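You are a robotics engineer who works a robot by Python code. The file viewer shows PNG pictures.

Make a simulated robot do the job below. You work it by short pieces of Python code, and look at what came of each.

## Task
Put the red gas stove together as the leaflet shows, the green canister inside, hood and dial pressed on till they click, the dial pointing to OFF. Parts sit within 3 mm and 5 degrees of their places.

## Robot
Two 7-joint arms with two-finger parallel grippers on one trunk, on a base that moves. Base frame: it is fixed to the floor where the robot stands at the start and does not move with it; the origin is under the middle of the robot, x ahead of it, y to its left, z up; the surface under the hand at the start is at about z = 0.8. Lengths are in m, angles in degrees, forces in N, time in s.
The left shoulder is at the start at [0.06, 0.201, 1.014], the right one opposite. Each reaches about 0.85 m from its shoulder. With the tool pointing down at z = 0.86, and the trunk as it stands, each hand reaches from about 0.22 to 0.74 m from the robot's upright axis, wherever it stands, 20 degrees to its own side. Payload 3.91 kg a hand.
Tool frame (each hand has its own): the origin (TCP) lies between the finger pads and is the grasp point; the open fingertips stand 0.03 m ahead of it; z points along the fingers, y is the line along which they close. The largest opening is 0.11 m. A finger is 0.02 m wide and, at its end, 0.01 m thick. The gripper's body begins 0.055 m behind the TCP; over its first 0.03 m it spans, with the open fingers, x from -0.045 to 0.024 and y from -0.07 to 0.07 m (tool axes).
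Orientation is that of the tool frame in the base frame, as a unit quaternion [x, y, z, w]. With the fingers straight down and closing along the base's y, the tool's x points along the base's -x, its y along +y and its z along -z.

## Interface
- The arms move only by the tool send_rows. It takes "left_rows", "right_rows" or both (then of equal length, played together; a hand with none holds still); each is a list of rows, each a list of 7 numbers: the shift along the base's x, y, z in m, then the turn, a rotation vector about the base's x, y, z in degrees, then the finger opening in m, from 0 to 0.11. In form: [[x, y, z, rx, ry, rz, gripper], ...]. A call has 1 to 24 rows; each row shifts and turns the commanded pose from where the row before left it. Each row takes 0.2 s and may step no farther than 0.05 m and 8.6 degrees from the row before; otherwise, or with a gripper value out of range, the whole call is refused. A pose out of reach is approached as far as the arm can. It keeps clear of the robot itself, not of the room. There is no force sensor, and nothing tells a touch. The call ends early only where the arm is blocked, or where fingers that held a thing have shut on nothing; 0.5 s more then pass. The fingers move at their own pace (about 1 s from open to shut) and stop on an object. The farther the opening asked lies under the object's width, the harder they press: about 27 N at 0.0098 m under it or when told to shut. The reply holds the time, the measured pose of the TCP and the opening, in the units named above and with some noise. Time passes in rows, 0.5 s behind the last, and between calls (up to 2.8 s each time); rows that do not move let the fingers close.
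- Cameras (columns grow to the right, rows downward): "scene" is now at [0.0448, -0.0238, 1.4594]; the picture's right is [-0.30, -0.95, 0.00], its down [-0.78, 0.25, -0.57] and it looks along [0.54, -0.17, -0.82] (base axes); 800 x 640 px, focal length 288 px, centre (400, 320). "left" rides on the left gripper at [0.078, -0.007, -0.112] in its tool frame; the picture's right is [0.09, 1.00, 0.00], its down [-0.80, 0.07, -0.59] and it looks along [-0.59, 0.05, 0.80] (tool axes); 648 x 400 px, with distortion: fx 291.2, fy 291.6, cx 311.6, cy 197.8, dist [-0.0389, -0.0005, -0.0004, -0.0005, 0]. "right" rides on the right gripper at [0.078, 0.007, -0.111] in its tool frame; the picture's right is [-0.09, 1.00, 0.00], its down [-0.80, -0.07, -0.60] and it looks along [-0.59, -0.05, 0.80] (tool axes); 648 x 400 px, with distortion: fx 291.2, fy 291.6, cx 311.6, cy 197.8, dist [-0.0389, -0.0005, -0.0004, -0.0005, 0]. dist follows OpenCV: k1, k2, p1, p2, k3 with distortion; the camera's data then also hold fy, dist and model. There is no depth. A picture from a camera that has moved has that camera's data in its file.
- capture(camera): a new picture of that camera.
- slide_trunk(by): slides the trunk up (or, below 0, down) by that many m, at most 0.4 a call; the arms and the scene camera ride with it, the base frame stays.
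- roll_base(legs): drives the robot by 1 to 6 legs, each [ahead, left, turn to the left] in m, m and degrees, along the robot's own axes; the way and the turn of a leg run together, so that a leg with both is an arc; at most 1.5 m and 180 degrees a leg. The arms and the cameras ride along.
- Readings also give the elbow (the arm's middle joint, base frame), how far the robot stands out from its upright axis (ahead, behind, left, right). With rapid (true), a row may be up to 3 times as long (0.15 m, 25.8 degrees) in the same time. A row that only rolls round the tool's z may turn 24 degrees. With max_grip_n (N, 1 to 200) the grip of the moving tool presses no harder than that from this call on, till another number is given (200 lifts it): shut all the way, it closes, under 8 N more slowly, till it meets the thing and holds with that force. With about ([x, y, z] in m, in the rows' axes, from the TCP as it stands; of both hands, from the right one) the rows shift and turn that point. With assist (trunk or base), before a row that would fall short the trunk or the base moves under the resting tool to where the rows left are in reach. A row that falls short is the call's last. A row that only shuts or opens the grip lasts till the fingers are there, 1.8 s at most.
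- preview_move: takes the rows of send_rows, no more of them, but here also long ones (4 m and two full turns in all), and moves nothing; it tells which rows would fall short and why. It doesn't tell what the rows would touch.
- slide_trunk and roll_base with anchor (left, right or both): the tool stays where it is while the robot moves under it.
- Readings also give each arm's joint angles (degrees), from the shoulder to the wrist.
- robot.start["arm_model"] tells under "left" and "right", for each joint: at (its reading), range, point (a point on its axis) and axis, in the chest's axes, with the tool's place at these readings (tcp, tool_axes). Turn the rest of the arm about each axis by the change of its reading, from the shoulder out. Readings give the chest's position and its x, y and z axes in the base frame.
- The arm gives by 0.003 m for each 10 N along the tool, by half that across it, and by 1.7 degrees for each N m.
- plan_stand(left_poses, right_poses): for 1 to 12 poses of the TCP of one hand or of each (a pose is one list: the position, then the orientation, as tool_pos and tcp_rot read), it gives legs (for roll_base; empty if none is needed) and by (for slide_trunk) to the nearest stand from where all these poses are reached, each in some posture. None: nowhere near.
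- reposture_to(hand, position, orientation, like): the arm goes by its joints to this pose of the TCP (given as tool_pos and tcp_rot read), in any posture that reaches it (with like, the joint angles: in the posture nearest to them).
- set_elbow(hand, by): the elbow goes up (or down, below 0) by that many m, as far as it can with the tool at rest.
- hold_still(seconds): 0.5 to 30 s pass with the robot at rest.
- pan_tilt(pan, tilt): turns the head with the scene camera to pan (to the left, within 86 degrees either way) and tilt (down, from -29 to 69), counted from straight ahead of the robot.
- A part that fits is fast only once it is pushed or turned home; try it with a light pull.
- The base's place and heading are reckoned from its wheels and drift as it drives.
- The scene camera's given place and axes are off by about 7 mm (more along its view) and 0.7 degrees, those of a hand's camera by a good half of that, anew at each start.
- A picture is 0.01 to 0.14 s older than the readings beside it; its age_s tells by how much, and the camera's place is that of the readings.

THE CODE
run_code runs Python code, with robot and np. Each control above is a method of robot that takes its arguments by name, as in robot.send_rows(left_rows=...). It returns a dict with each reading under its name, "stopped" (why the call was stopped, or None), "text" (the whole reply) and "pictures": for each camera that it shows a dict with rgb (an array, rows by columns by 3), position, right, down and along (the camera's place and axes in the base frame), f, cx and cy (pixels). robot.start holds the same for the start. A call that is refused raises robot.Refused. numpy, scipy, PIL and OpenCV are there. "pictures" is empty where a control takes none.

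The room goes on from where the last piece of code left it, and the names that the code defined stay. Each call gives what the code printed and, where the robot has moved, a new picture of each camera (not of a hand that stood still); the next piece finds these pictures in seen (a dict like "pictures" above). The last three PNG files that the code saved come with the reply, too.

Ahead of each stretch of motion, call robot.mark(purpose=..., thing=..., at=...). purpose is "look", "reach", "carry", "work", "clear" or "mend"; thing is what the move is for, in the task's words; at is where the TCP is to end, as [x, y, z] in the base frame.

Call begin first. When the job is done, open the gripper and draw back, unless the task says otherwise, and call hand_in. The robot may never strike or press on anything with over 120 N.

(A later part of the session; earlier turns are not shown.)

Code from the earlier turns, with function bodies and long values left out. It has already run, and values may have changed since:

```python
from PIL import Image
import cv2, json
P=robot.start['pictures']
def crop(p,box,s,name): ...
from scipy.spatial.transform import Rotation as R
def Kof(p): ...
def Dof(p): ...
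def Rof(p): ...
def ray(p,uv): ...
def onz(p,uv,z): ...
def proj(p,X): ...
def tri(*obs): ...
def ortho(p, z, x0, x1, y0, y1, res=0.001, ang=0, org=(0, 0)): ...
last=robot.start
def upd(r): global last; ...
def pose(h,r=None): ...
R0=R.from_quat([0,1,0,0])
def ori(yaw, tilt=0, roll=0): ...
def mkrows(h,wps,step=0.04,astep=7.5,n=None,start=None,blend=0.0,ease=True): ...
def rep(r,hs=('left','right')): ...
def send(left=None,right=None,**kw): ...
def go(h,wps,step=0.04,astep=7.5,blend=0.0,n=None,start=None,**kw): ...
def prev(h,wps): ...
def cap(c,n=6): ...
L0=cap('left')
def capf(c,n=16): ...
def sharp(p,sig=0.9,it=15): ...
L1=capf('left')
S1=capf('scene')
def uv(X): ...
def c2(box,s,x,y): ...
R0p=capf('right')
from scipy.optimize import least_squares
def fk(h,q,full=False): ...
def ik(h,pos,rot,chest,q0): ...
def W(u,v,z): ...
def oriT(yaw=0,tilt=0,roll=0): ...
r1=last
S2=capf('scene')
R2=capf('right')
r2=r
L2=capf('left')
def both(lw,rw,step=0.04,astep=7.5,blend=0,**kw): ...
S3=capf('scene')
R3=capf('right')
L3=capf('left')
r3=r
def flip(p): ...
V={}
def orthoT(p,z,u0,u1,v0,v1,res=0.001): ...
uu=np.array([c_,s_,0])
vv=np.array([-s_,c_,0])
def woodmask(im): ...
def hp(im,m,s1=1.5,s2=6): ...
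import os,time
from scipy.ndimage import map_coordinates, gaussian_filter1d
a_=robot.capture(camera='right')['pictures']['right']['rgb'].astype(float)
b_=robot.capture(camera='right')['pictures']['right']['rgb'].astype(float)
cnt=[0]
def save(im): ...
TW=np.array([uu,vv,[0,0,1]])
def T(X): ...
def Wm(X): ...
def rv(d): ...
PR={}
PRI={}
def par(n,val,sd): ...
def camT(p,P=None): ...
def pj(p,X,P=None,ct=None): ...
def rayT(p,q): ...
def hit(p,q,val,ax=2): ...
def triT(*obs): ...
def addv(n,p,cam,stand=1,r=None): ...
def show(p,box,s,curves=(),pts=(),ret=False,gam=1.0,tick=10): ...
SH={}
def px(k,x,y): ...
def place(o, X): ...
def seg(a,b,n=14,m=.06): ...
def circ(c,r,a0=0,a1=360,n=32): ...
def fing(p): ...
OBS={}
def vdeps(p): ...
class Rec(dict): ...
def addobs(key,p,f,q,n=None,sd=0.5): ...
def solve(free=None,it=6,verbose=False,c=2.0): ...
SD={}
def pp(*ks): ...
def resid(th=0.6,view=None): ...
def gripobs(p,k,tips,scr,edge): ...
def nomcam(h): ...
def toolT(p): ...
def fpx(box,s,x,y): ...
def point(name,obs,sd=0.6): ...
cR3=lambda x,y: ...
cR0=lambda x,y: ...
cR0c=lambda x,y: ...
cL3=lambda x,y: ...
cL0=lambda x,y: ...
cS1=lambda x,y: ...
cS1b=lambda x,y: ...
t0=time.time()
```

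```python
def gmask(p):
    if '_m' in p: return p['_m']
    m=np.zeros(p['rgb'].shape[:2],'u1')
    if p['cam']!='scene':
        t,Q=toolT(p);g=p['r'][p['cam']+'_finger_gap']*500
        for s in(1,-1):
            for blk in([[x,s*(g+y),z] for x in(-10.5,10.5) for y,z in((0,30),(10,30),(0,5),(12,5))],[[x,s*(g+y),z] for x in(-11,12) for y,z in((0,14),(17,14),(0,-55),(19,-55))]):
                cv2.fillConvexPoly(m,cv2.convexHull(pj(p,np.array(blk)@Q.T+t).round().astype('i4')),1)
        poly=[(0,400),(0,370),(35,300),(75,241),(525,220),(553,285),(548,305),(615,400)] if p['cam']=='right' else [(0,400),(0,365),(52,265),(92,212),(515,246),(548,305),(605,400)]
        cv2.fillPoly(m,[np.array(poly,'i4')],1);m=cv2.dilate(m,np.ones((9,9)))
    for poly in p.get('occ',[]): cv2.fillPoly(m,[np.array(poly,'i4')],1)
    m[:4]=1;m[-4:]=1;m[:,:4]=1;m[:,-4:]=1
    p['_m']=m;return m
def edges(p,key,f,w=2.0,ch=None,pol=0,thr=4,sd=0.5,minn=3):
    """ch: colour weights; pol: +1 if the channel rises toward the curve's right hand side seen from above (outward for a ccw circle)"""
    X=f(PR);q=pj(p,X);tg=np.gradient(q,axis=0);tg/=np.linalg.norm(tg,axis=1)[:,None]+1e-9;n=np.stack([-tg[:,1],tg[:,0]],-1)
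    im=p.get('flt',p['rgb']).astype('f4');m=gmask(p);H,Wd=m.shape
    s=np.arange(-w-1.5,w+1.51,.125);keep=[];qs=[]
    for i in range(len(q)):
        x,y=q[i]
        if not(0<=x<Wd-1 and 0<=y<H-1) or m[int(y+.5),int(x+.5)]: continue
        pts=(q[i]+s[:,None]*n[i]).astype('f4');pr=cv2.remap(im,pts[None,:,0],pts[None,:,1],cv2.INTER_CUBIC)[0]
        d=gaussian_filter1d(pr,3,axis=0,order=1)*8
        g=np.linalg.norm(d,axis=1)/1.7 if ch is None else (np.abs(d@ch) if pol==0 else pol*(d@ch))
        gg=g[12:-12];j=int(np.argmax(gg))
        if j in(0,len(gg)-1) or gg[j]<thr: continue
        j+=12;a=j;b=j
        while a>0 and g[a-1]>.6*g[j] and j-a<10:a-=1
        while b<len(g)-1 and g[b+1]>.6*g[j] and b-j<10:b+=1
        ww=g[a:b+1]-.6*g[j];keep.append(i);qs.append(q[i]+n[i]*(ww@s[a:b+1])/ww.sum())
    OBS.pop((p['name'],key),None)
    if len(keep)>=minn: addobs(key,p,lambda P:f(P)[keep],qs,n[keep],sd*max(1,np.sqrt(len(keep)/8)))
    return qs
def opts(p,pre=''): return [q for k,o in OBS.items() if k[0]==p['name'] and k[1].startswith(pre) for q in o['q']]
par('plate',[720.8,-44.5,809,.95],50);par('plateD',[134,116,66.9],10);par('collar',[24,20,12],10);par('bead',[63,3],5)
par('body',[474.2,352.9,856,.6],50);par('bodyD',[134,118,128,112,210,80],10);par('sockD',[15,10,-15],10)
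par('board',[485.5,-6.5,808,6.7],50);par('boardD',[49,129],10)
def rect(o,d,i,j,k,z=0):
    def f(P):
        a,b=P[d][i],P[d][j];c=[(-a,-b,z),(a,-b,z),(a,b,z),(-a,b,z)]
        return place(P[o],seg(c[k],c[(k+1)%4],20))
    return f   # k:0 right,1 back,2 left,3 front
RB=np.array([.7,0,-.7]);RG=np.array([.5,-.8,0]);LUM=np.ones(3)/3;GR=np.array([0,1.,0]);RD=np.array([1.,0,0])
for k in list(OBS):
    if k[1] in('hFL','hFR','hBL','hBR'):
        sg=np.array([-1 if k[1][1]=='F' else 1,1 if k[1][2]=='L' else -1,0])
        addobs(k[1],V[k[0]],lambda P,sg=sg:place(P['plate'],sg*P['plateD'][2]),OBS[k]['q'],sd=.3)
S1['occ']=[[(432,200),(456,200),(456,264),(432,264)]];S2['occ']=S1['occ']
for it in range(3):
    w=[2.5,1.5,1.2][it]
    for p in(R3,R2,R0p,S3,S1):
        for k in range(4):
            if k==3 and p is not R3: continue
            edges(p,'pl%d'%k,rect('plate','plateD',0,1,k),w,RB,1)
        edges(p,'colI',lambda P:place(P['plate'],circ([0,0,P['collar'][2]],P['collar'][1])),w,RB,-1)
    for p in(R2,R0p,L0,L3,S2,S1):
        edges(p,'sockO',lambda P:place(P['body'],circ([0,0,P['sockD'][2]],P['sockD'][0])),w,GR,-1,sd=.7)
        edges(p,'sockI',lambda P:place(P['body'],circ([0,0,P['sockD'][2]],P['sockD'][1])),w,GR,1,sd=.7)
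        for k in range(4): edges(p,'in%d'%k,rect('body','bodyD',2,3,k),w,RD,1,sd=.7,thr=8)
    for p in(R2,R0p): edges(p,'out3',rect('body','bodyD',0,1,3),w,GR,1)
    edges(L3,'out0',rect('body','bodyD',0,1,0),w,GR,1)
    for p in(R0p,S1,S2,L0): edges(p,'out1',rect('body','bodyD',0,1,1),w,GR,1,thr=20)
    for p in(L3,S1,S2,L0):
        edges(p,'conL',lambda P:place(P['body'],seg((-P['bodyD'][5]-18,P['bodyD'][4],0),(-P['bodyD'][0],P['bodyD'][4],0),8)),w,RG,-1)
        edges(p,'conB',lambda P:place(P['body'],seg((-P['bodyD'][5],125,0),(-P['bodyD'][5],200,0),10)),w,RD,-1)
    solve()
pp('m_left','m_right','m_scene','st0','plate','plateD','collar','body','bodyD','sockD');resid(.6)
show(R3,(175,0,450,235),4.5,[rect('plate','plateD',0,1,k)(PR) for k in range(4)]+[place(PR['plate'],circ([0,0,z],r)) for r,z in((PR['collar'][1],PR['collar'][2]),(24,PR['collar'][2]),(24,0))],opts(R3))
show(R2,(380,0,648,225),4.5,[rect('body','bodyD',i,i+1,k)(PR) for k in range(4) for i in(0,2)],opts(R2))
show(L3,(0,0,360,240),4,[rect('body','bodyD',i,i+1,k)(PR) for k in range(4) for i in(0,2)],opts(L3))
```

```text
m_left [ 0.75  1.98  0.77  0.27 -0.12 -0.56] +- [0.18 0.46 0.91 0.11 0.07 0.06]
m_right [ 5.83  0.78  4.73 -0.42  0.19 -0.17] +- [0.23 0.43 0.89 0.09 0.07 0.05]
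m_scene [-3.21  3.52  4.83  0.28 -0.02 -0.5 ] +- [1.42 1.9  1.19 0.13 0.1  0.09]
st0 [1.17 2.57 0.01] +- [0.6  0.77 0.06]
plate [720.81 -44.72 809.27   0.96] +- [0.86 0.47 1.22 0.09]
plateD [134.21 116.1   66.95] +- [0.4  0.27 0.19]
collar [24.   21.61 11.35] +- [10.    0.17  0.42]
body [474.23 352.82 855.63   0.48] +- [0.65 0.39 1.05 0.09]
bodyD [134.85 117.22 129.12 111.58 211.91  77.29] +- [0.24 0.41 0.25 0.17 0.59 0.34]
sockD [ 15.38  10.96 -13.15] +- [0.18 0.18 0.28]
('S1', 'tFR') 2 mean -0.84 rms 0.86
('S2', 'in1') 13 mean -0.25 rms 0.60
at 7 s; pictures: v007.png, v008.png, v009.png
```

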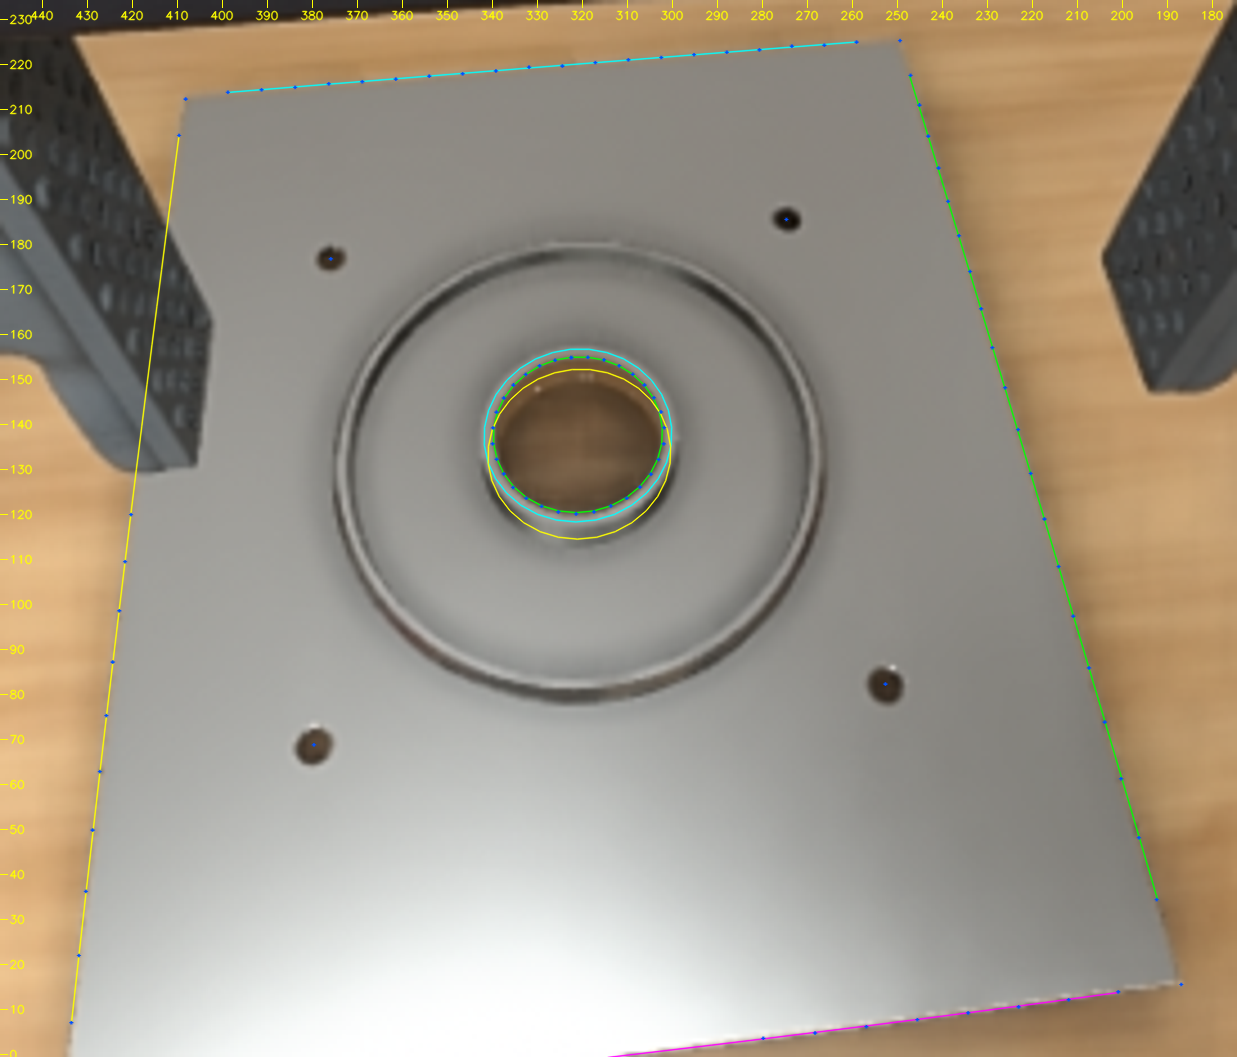

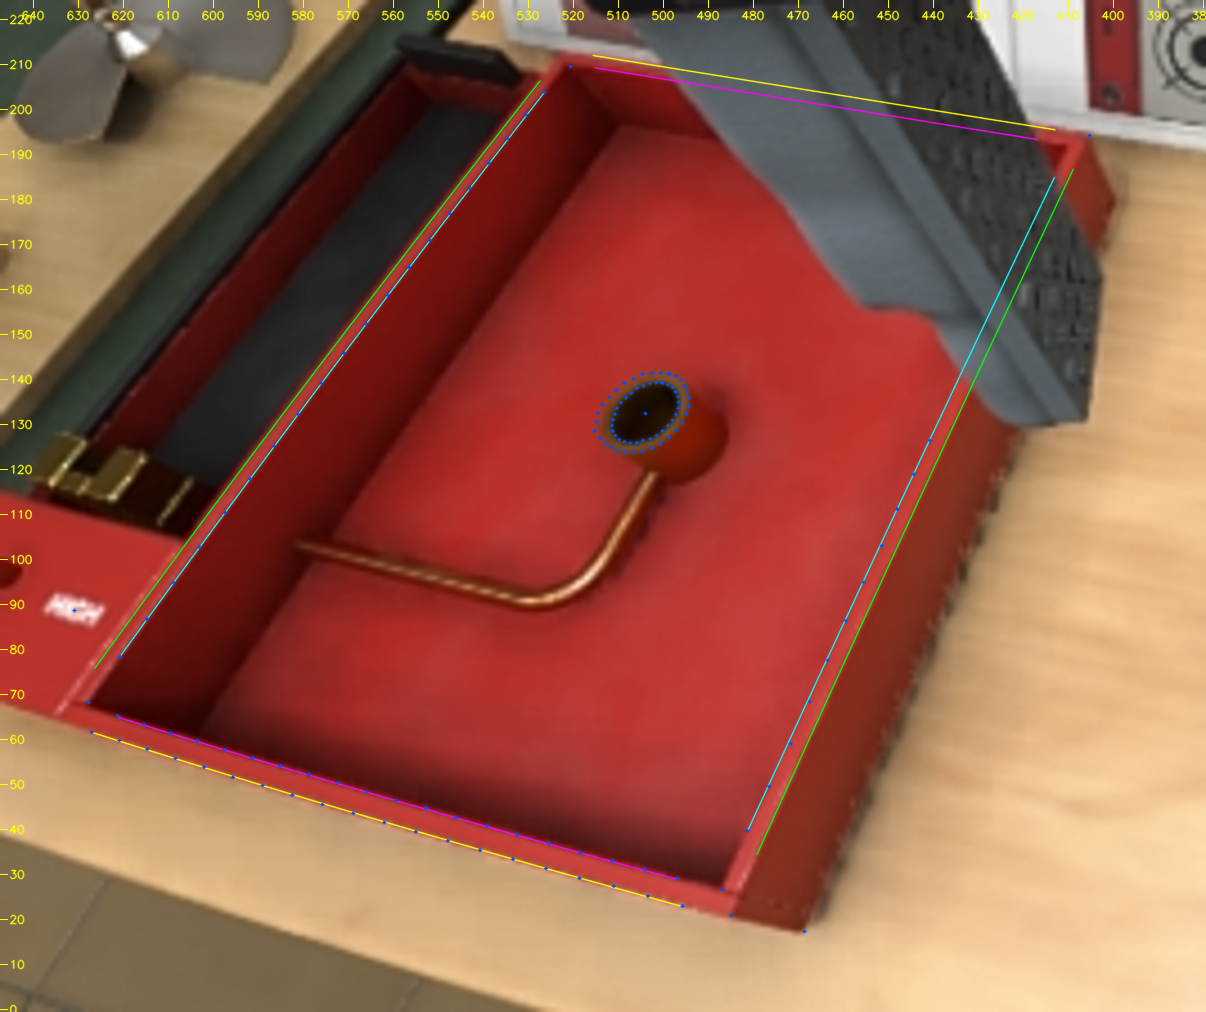

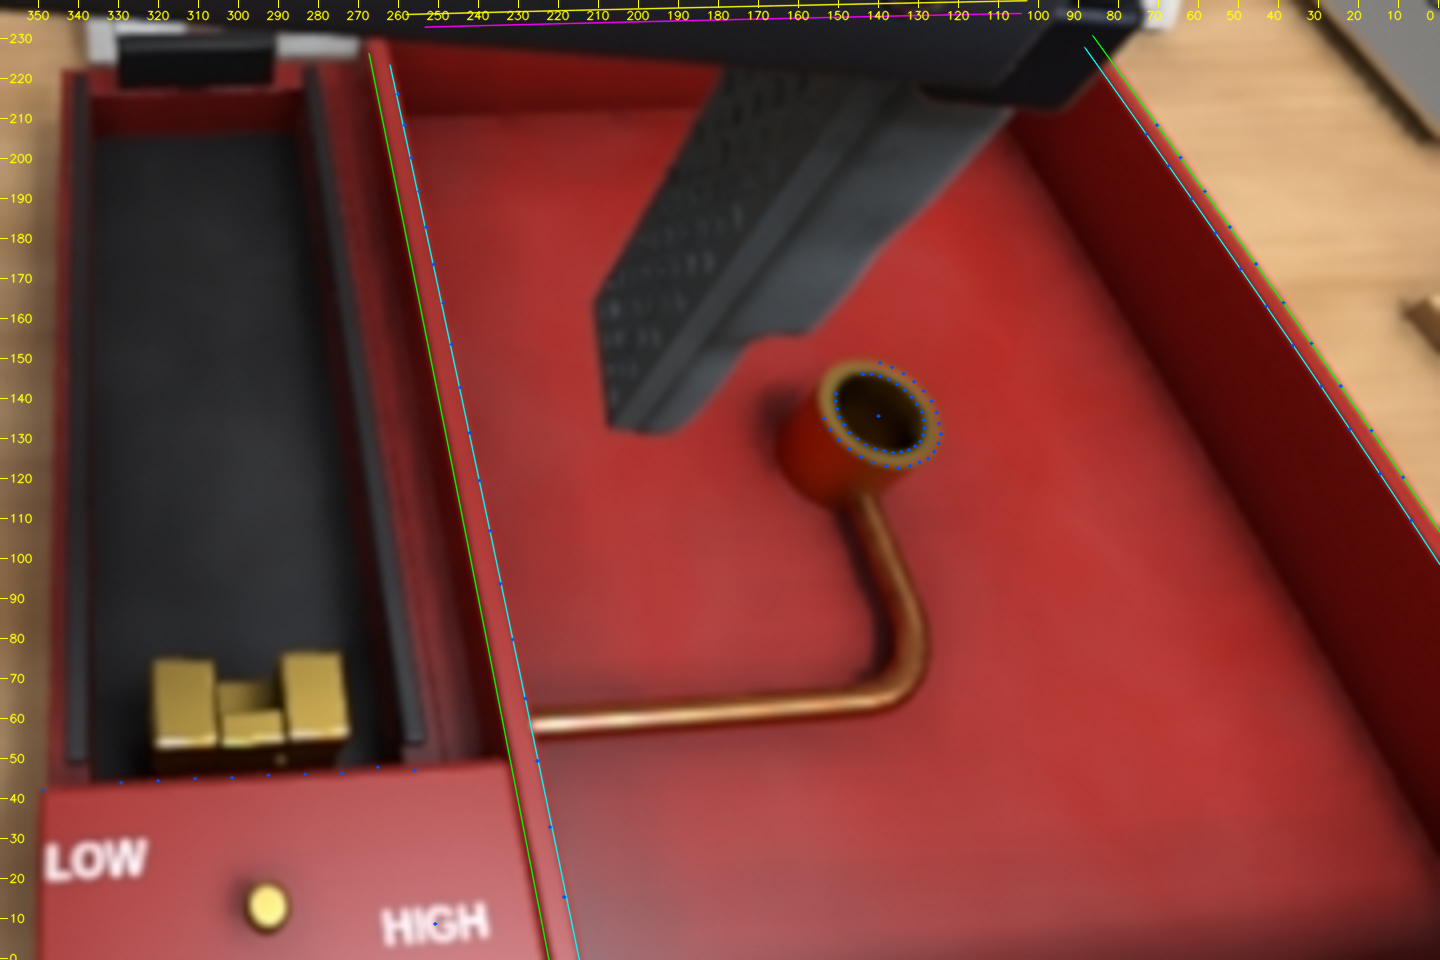

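```python
def eul(Q):
    e=(R.from_matrix(Q)*R0.inv()).as_euler('ZYX',degrees=True);return np.round([e[0],-e[1],e[2]],2)
def rotW(Q): return R.from_matrix(TW.T@Q)
def oT(yaw=0,tilt=0,roll=0): return TW@oriT(yaw,tilt,roll).as_matrix()
def snap(n,cams='RSL',k=8):
    out=[]
    for c in cams:
        cam=dict(R='right',S='scene',L='left')[c];p=addv(c+str(n),capf(cam,k),cam);globals()[c+str(n)]=p
        if c!='S': t,Q=toolT(p);print(c+str(n),'tool',np.round(t,2),eul(Q),'gap',last[cam+'_finger_gap']);CUR[cam]=p
CUR={'right':R3,'left':L3}
def st(h): t,Q=toolT(CUR[h]);return Wm(t),rotW(Q)
def mark(pu,th,X): robot.mark(purpose=pu,thing=th,at=[float(x) for x in Wm(X)])
def wp(X,Q=None,g=None): return (None if X is None else Wm(X),None if Q is None else rotW(Q),g)
lw=[wp([410,680,990],oT(-75,42))];prev('left',lw)
rw=[wp([720.8,-44.7,900],oT(1),0.075),wp([720.8,-44.7,872])];prev('right',rw)
n=len(mkrows('left',lw))
mark('reach','top plate of the stove',[720.8,-44.7,841])
r=send(mkrows('left',lw,n=n,start=st('left')),mkrows('right',rw,n=n,start=st('right'),blend=.5))
snap(4)
```

```text
every row is in reach
every row is in reach
t 10.7 stopped None base [0.0445, 0.1609, -0.0] chest [0.05, 0.1597, 1.013]
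  left [0.585  0.5383 0.9898] yaw,tilt,roll [-91.13  42.2    0.  ] gap 0.1101 J [35.2, 43.1, 16.2, 51.2, 9.2, 95.9, -113.0]
  right [ 0.6817 -0.2425  0.8722] yaw,tilt,roll [-15.17  -0.31  -0.27] gap 0.0749 J [18.2, 58.7, 6.3, 40.1, -25.5, 77.3, 4.8]
R4 tool [721.62 -42.93 872.83] [ 0.88 -0.22 -0.23] gap 0.0749
L4 tool [410.21 679.61 989.77] [-74.77  42.23  -0.03] gap 0.1101
at 11 s; pictures: scene, right, left
```

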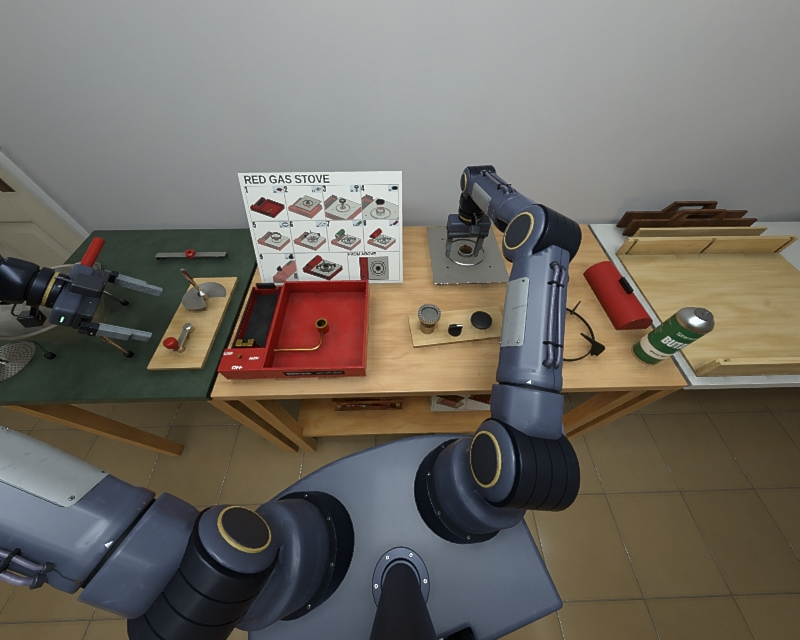

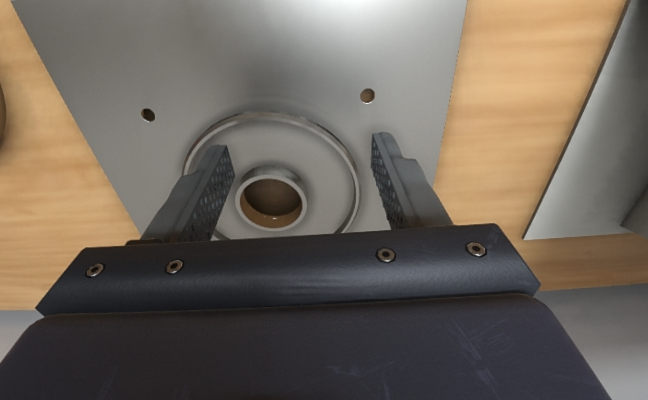

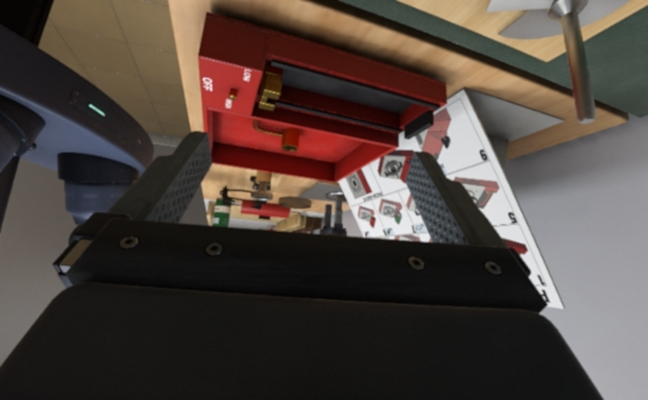

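```python
h1=hit(R4,(367.5,96),809.3);h2=hit(R4,(148,115),809.3);c=hit(R4,(272,202),820.6);print(h1,h2,c,np.linalg.norm(h1-h2),np.degrees(np.arctan2(-(h1-h2)[0],(h1-h2)[1])))
show(S3,(390,205,570,355),5);show(S4,(390,205,570,355),5)
d=np.abs(S4['flt']-S3['flt']).mean(-1);save(np.clip(np.stack([d*4]*3,-1),0,255).astype('u1'))
```

```text
[703.0922  -2.7429 809.3   ] [ 705.2063 -136.8501  809.3   ] [768.5919 -67.6463 820.6   ] 134.12381781836723 0.9031209245702632
at 11 s; pictures: v010.png, v011.png, v012.png
```

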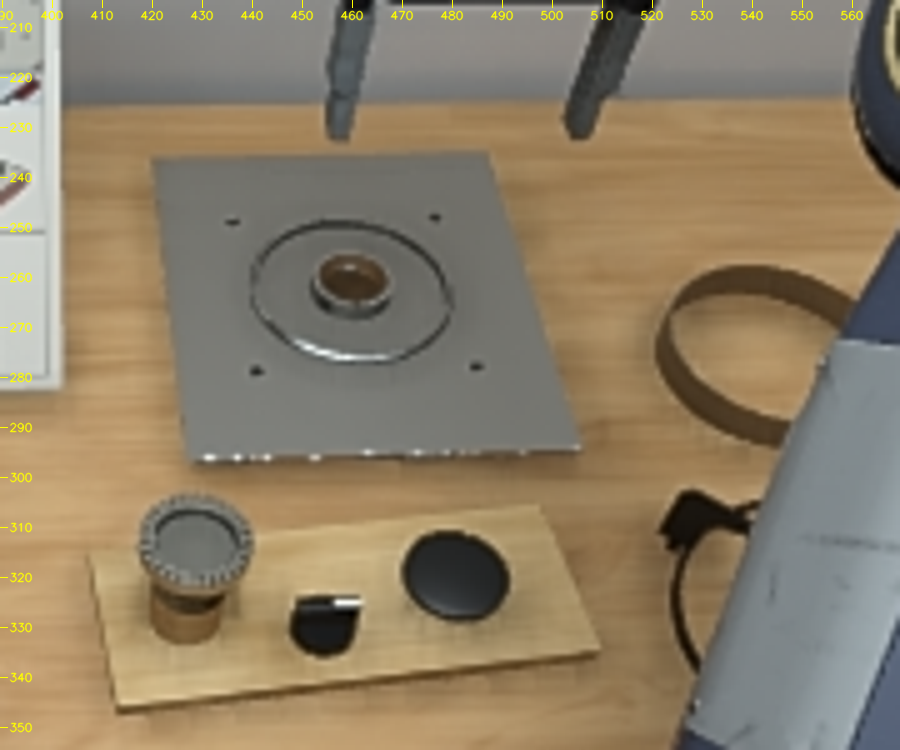

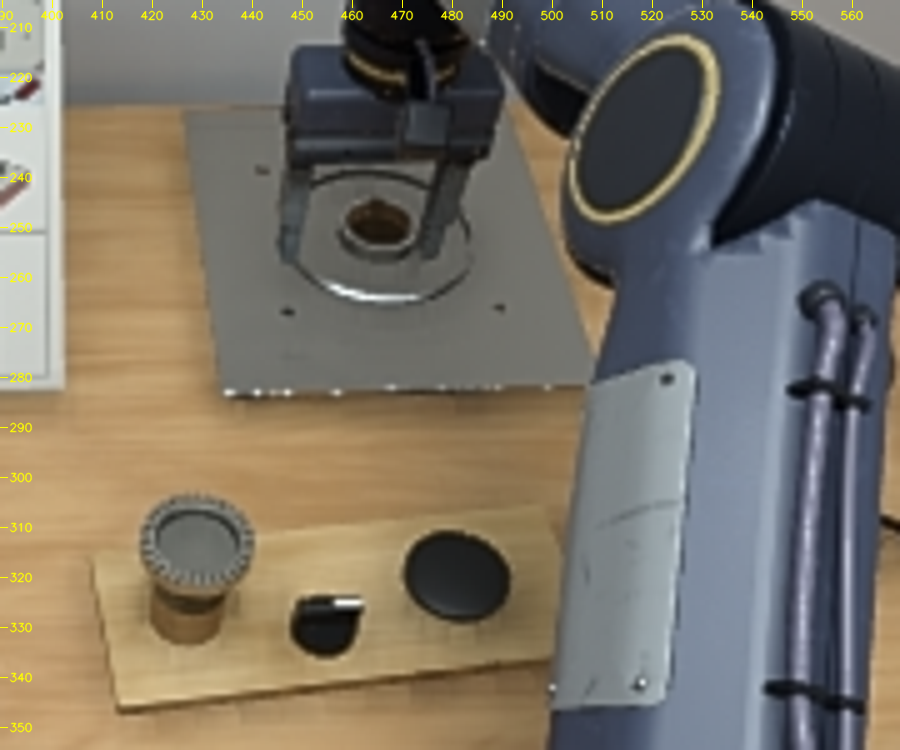

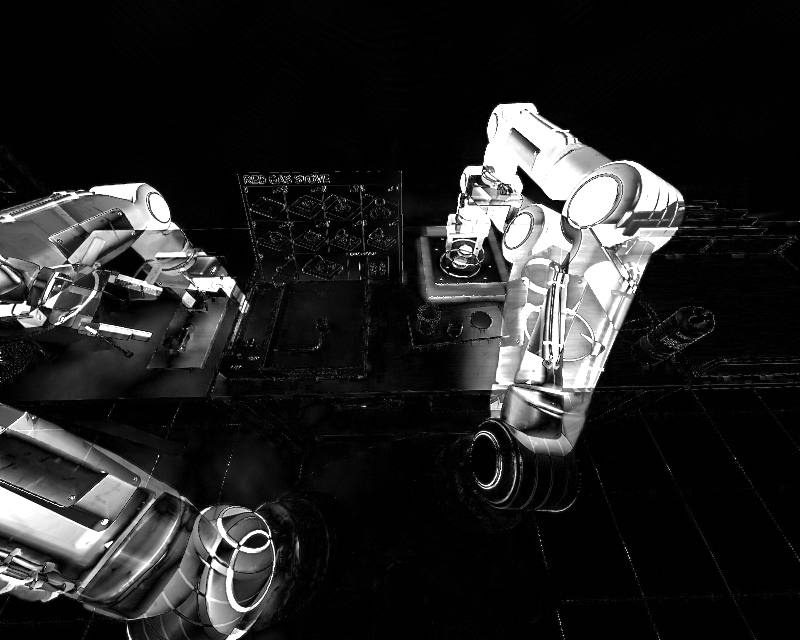

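```python
par('plate2',[771,-68.7,809.3,.9],50);par('holeR',[4],2)
def hole(o,sx,sy): return lambda P:place(P[o],circ(np.array([sx,sy,0])*P['plateD'][2],P['holeR'][0],0,360,16))
def fitplate(p,o,w):
    for k in range(4):
        if k==3 and p['cam']=='scene': continue
        edges(p,'pl%d'%k,rect(o,'plateD',0,1,k),w,RB,1)
    edges(p,'colI',lambda P:place(P[o],circ([0,0,P['collar'][2]],P['collar'][1])),w,np.array([0,0,1.]),1)
    if p['cam']!='scene':
        for sx in(1,-1):
            for sy in(1,-1): edges(p,'hole%d%d'%(sx,sy),hole(o,sx,sy),w,np.array([0,0,1.]),1,thr=10,minn=8)
def bseg(a,b,n=14): return lambda P:place(P['body'],seg(a(P),b(P),n))
S4['occ']=[[(443,200),(600,200),(600,400),(490,400),(503,250),(490,240),(480,258),(443,258)]]
for w in(3,2,1.5):
    fitplate(R4,'plate2',w);fitplate(S4,'plate2',w)
    for k in(0,1): edges(L4,'in%d'%k,rect('body','bodyD',2,3,k),w,RD,1,sd=.8,thr=8)
    edges(L4,'out0',rect('body','bodyD',0,1,0),w,GR,1,sd=.8)
    edges(L4,'front',bseg(lambda P:(-P['bodyD'][0],210,0),lambda P:(-P['bodyD'][0],-100,0),20),w,GR,1)
    edges(L4,'sockO',lambda P:place(P['body'],circ([0,0,P['sockD'][2]],P['sockD'][0])),w,GR,-1,sd=1)
    edges(L4,'conB',lambda P:place(P['body'],seg((-P['bodyD'][5],125,0),(-P['bodyD'][5],200,0),10)),w,RD,-1)
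    for p in(S3,S4):
        edges(p,'sockI',lambda P:place(P['body'],circ([0,0,P['sockD'][2]],P['sockD'][1])),w,GR,1,sd=.7)
        for k in range(4): edges(p,'in%d'%k,rect('body','bodyD',2,3,k),1.5,RD,1,sd=.7,thr=8)
    OBS[('c','pz')]=dict(res=lambda P:np.array([(P['plate'][2]-P['plate2'][2])/.1]),deps=['plate','plate2'],q=[],sd=.1)
    solve()
pp('m_left','m_right','m_scene','plate2','plateD','holeR','collar','body','bodyD','v_R4','v_L4');resid(.55)
print(toolT(R3)[0],toolT(R2)[0],T(r2['right_tool_pos']))
show(R4,(120,70,460,250),4.5,fing(R4)+[place(PR['plate2'],circ([0,0,z],r)) for r,z in((25,PR['collar'][2]),(25,0))],opts(R4))
show(sharp(L4,.9,10),(185,0,470,190),5.5,[],opts(L4))
prev('right',[wp([766,-68.7,841.5],oT(1,8)),wp([750,-68.7,880]),wp([660,-50,940]),wp([500,50,950]),wp([470,353,930])])
```

```text
m_left [ 0.67  1.92  0.44  0.31 -0.05 -0.59] +- [0.17 0.4  0.77 0.09 0.06 0.06]
m_right [ 5.78  0.68  4.39 -0.4   0.21 -0.2 ] +- [0.22 0.39 0.75 0.07 0.06 0.05]
m_scene [-3.86  3.73  3.97  0.28  0.02 -0.56] +- [1.25 1.66 1.05 0.11 0.09 0.08]
plate2 [770.45 -68.73 809.     1.01] +- [0.57 0.39 0.87 0.11]
plateD [134.37 116.21  67.04] +- [0.32 0.21 0.14]
holeR [4.15] +- [0.08]
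collar [24.   21.78 11.47] +- [10.    0.11  0.26]
body [473.7  352.93 855.55   0.55] +- [0.43 0.36 0.84 0.07]
bodyD [134.99 117.06 129.44 111.59 212.06  77.48] +- [0.21 0.4  0.22 0.16 0.55 0.24]
v_R4 [ 0.07 -0.1  -0.02  0.03  0.01 -0.  ] +- [0.29 0.29 0.28 0.06 0.05 0.06]
v_L4 [ 0.3   0.07  0.1  -0.02  0.05  0.02] +- [0.28 0.29 0.3  0.05 0.05 0.06]
('L0', 'tFR') 2 mean -0.40 rms 0.56
('S1', 'tFR') 2 mean -0.80 rms 0.84
('S2', 'in1') 13 mean -0.14 rms 0.56
('S4', 'pl1') 3 mean 0.58 rms 0.58
('L4', 'in1') 20 mean -0.25 rms 0.73
('S3', 'in1') 15 mean -0.47 rms 0.82
('S4', 'in1') 13 mean -0.68 rms 0.92
[ 648.2873  -57.0911 1020.8252] [ 423.4951   25.8277 1155.2314] [ 423.8034   26.3209 1156.    ]
every row is in reach
at 11 s; pictures: scene, v013.png, v014.png
```

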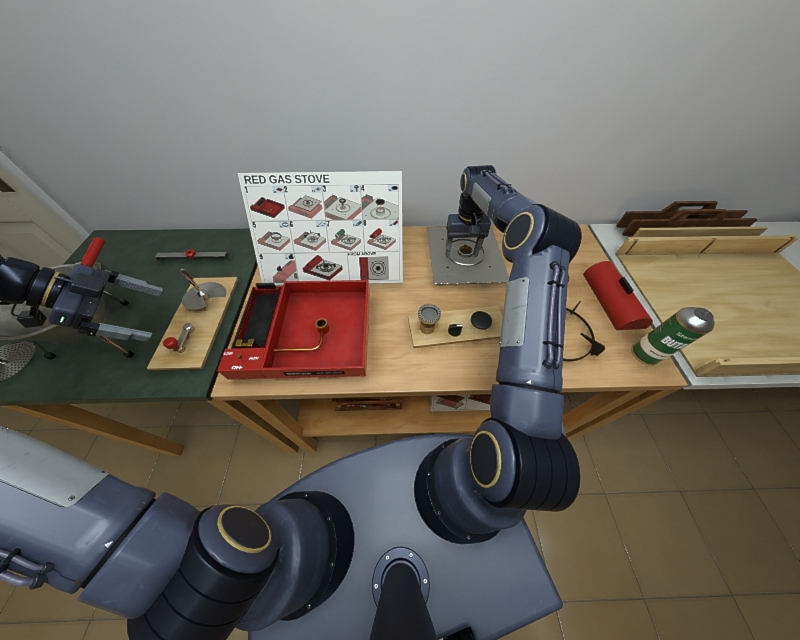

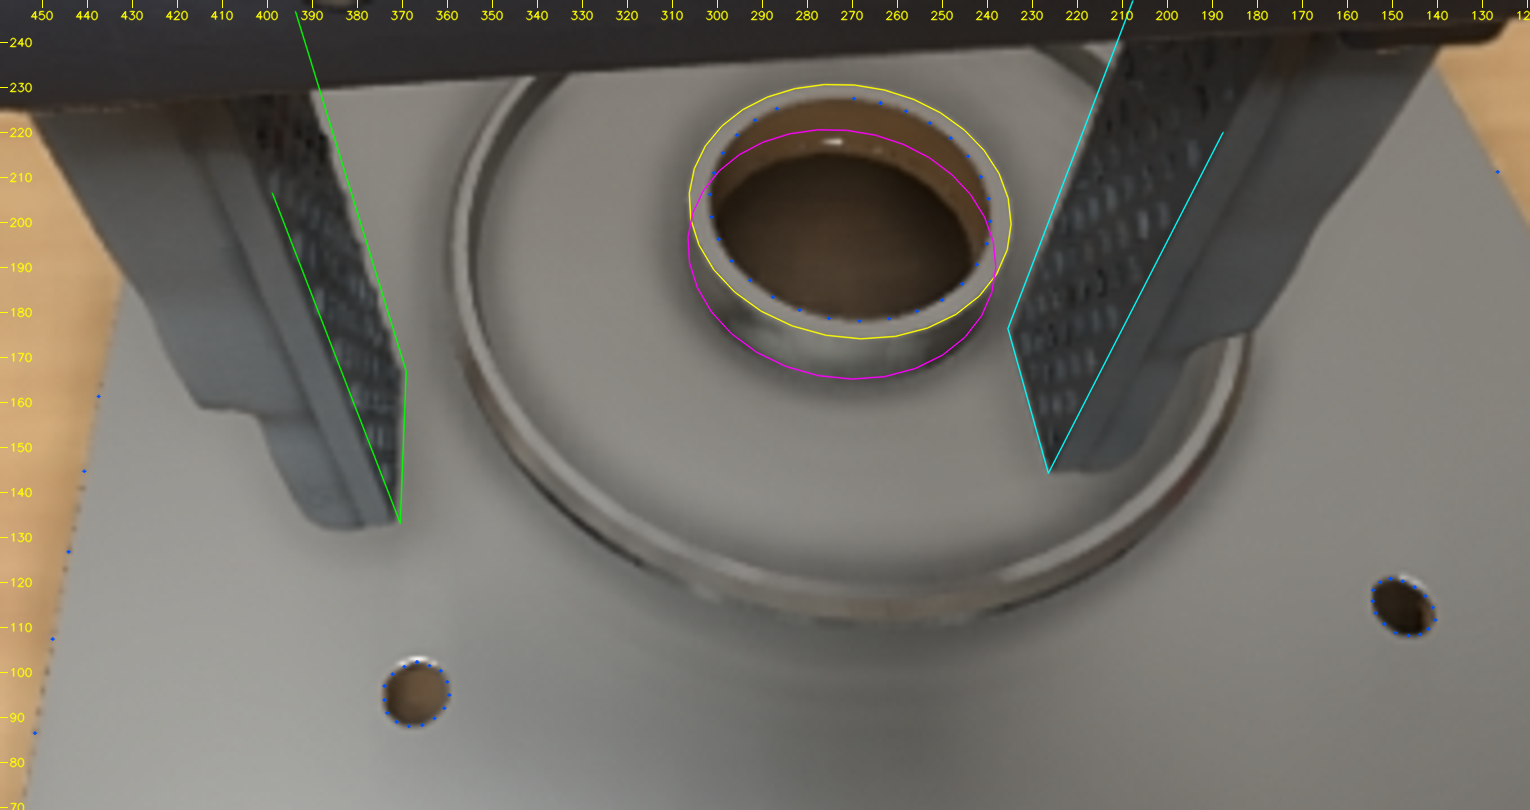

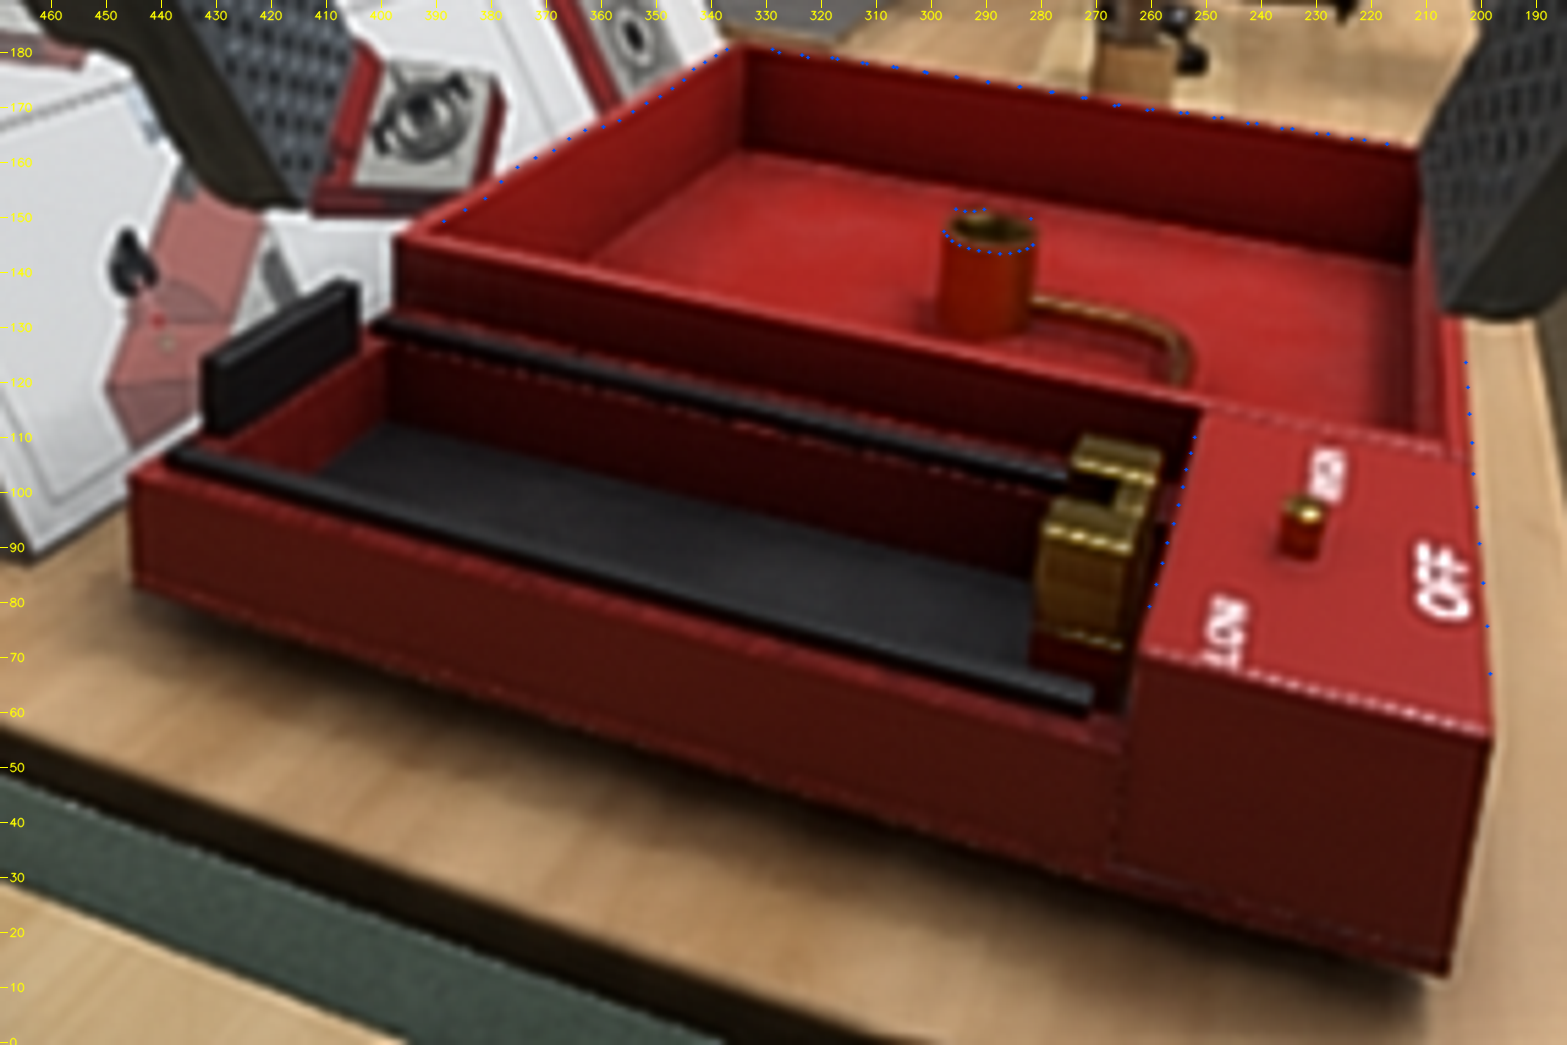

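```python
def mv(wps,h='right',step=0.04,astep=7.5,blend=0.0,n=None,extra=(),**kw):
    rows=mkrows(h,wps,step,astep,n=n,blend=blend,start=st(h))+[list(e) for e in extra]
    return send(**{h:rows},**kw)
def setgrip(g,h='right',**kw): return send(**{h:[[0,0,0,0,0,0,g]]},**kw)
mark('reach','top plate of the stove',[766.9,-68.8,841.2])
r=mv([wp([766,-68.8,866],oT(1,8)),wp([766.9,-68.8,841.4])],step=0.02,blend=.4)
snap(5,'R')
par('plate3',PR['plate2'],[20,20,3,5])
for w in(4,2): fitplate(R5,'plate3',w);solve(['plate3'])
pp('plate3');resid(.4,['R5'])
```

```text
t 12.1 stopped None base [0.0445, 0.1609, -0.0] chest [0.0498, 0.1598, 1.0131]
  right [ 0.718  -0.2798  0.8422] yaw,tilt,roll [-15.21   7.98   0.02] gap 0.0749 J [21.2, 65.0, 6.5, 31.4, -25.4, 69.9, 0.4]
R5 tool [767.23 -70.6  841.65] [0.79 8.11 0.05] gap 0.0749
plate3 [771.21 -69.59 808.25   0.94] +- [0.1  0.07 0.08 0.08]
at 12 s; pictures: scene, right
```

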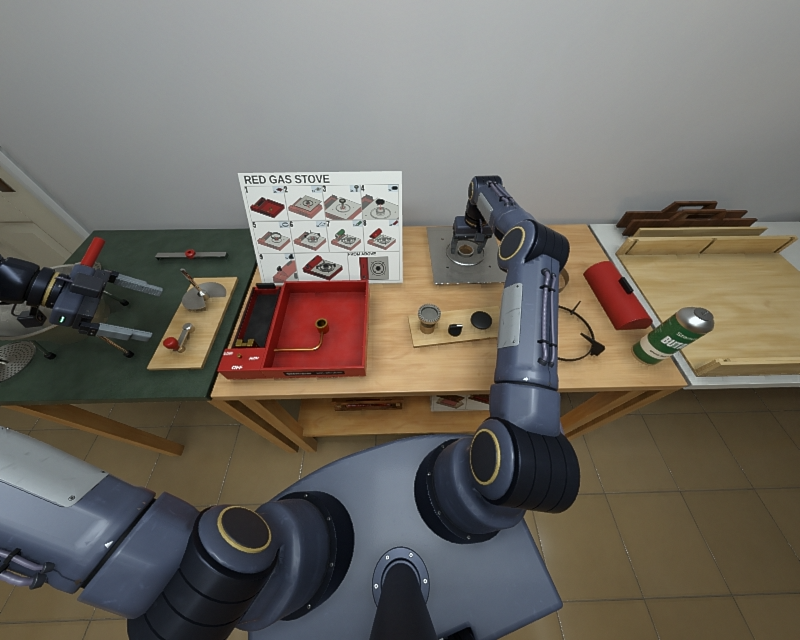

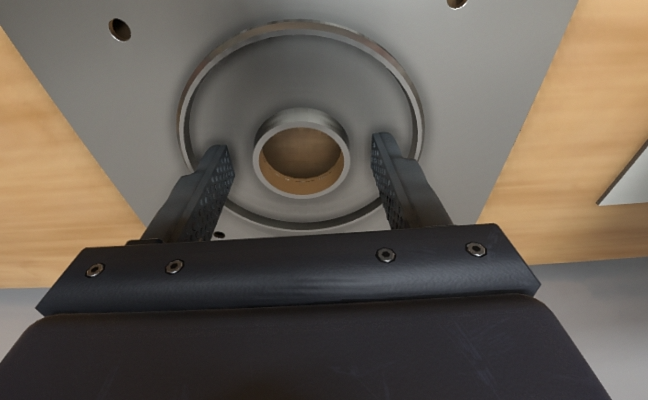

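```python
def drow(d,g,rot=(0,0,0)): return [float(x) for x in list(Wm(d))+list(np.array(rot,float)@TW)+[g]]
r=send(right=[drow([0.3,0.9,-1.2],0.06),drow([0,0,0],0.0)])
snap(6,'R')
print(last['right_finger_gap'])
if 0.044<last['right_finger_gap']<0.053:
    mark('carry','top plate of the stove',[470,353,890])
    r=mv([wp([762,-69,875]),wp([650,-65,942]),wp([520,10,946]),wp([475,260,942]),wp([470,353,925]),wp([470,353,904],oT(0.45,8.1))],step=0.035,blend=.7)
    snap(7)
```

```text
t 13.7 stopped None base [0.0445, 0.1609, -0.0] chest [0.0498, 0.1599, 1.013]
  right [ 0.7196 -0.2783  0.8427] yaw,tilt,roll [-15.1    8.43   0.08] gap 0.0508 J [21.1, 64.7, 6.5, 32.0, -25.5, 69.2, 0.6]
R6 tool [767.62 -67.02 842.93] [0.87 8.47 0.08] gap 0.0508
0.0508
t 19.1 stopped None base [0.0445, 0.1609, -0.0] chest [0.0503, 0.1618, 1.0125]
  right [0.5498 0.2079 0.8996] yaw,tilt,roll [-15.31   7.54  -0.14] gap 0.0508 J [-25.1, 52.6, 13.1, 80.9, -38.5, 60.2, 71.1]
R7 tool [469.89 352.14 900.92] [ 0.82  7.58 -0.07] gap 0.0508
L7 tool [410.37 680.97 989.28] [-74.87  42.28   0.  ] gap 0.1101
at 19 s; pictures: scene, right
```

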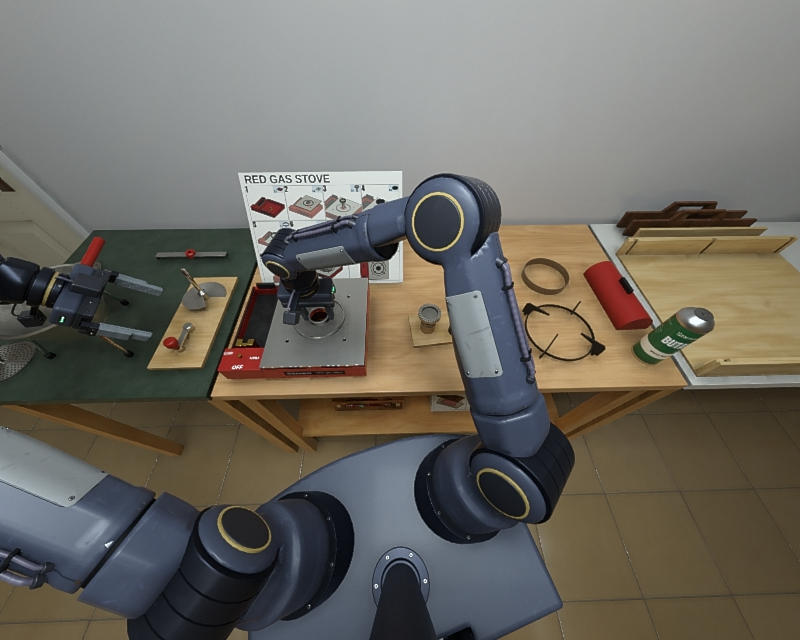

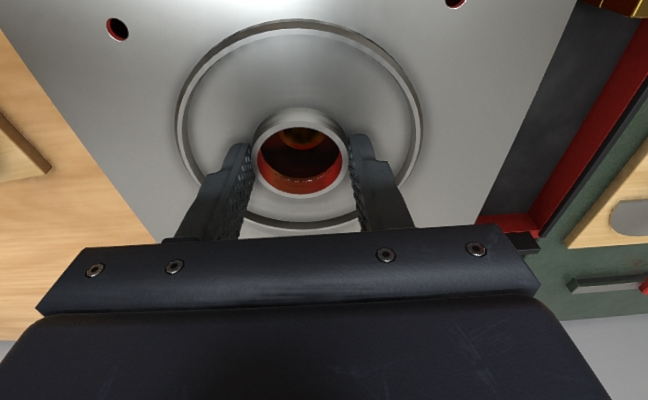

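```python
VS=np.array([.7,.7,.7,.1,.1,.1])
def addv(n,p,cam,stand=1,r=None):
    p['cam']=cam;p['stand']=stand;p['name']=n;p['r']=r or last;V[n]=p;par('v_'+n,[0]*6,VS);return p
for k in PR:
    if k.startswith('v_'): PRI[k]=(np.zeros(6),VS.copy())
par('plate7',[474,353,868,.8,0,0],20)
def pcurves(o): return [rect(o,'plateD',0,1,k)(PR) for k in range(4)]
def bcurves(): return [rect('body','bodyD',0,1,k)(PR) for k in range(4)]
show(sharp(L7,.9,10),(185,0,470,200),5.2)
show(S7,(205,265,385,390),8)
show(R7,(230,0,648,260),3.6,gam=.7)
```

```text
at 19 s; pictures: v015.png, v016.png, v017.png
```

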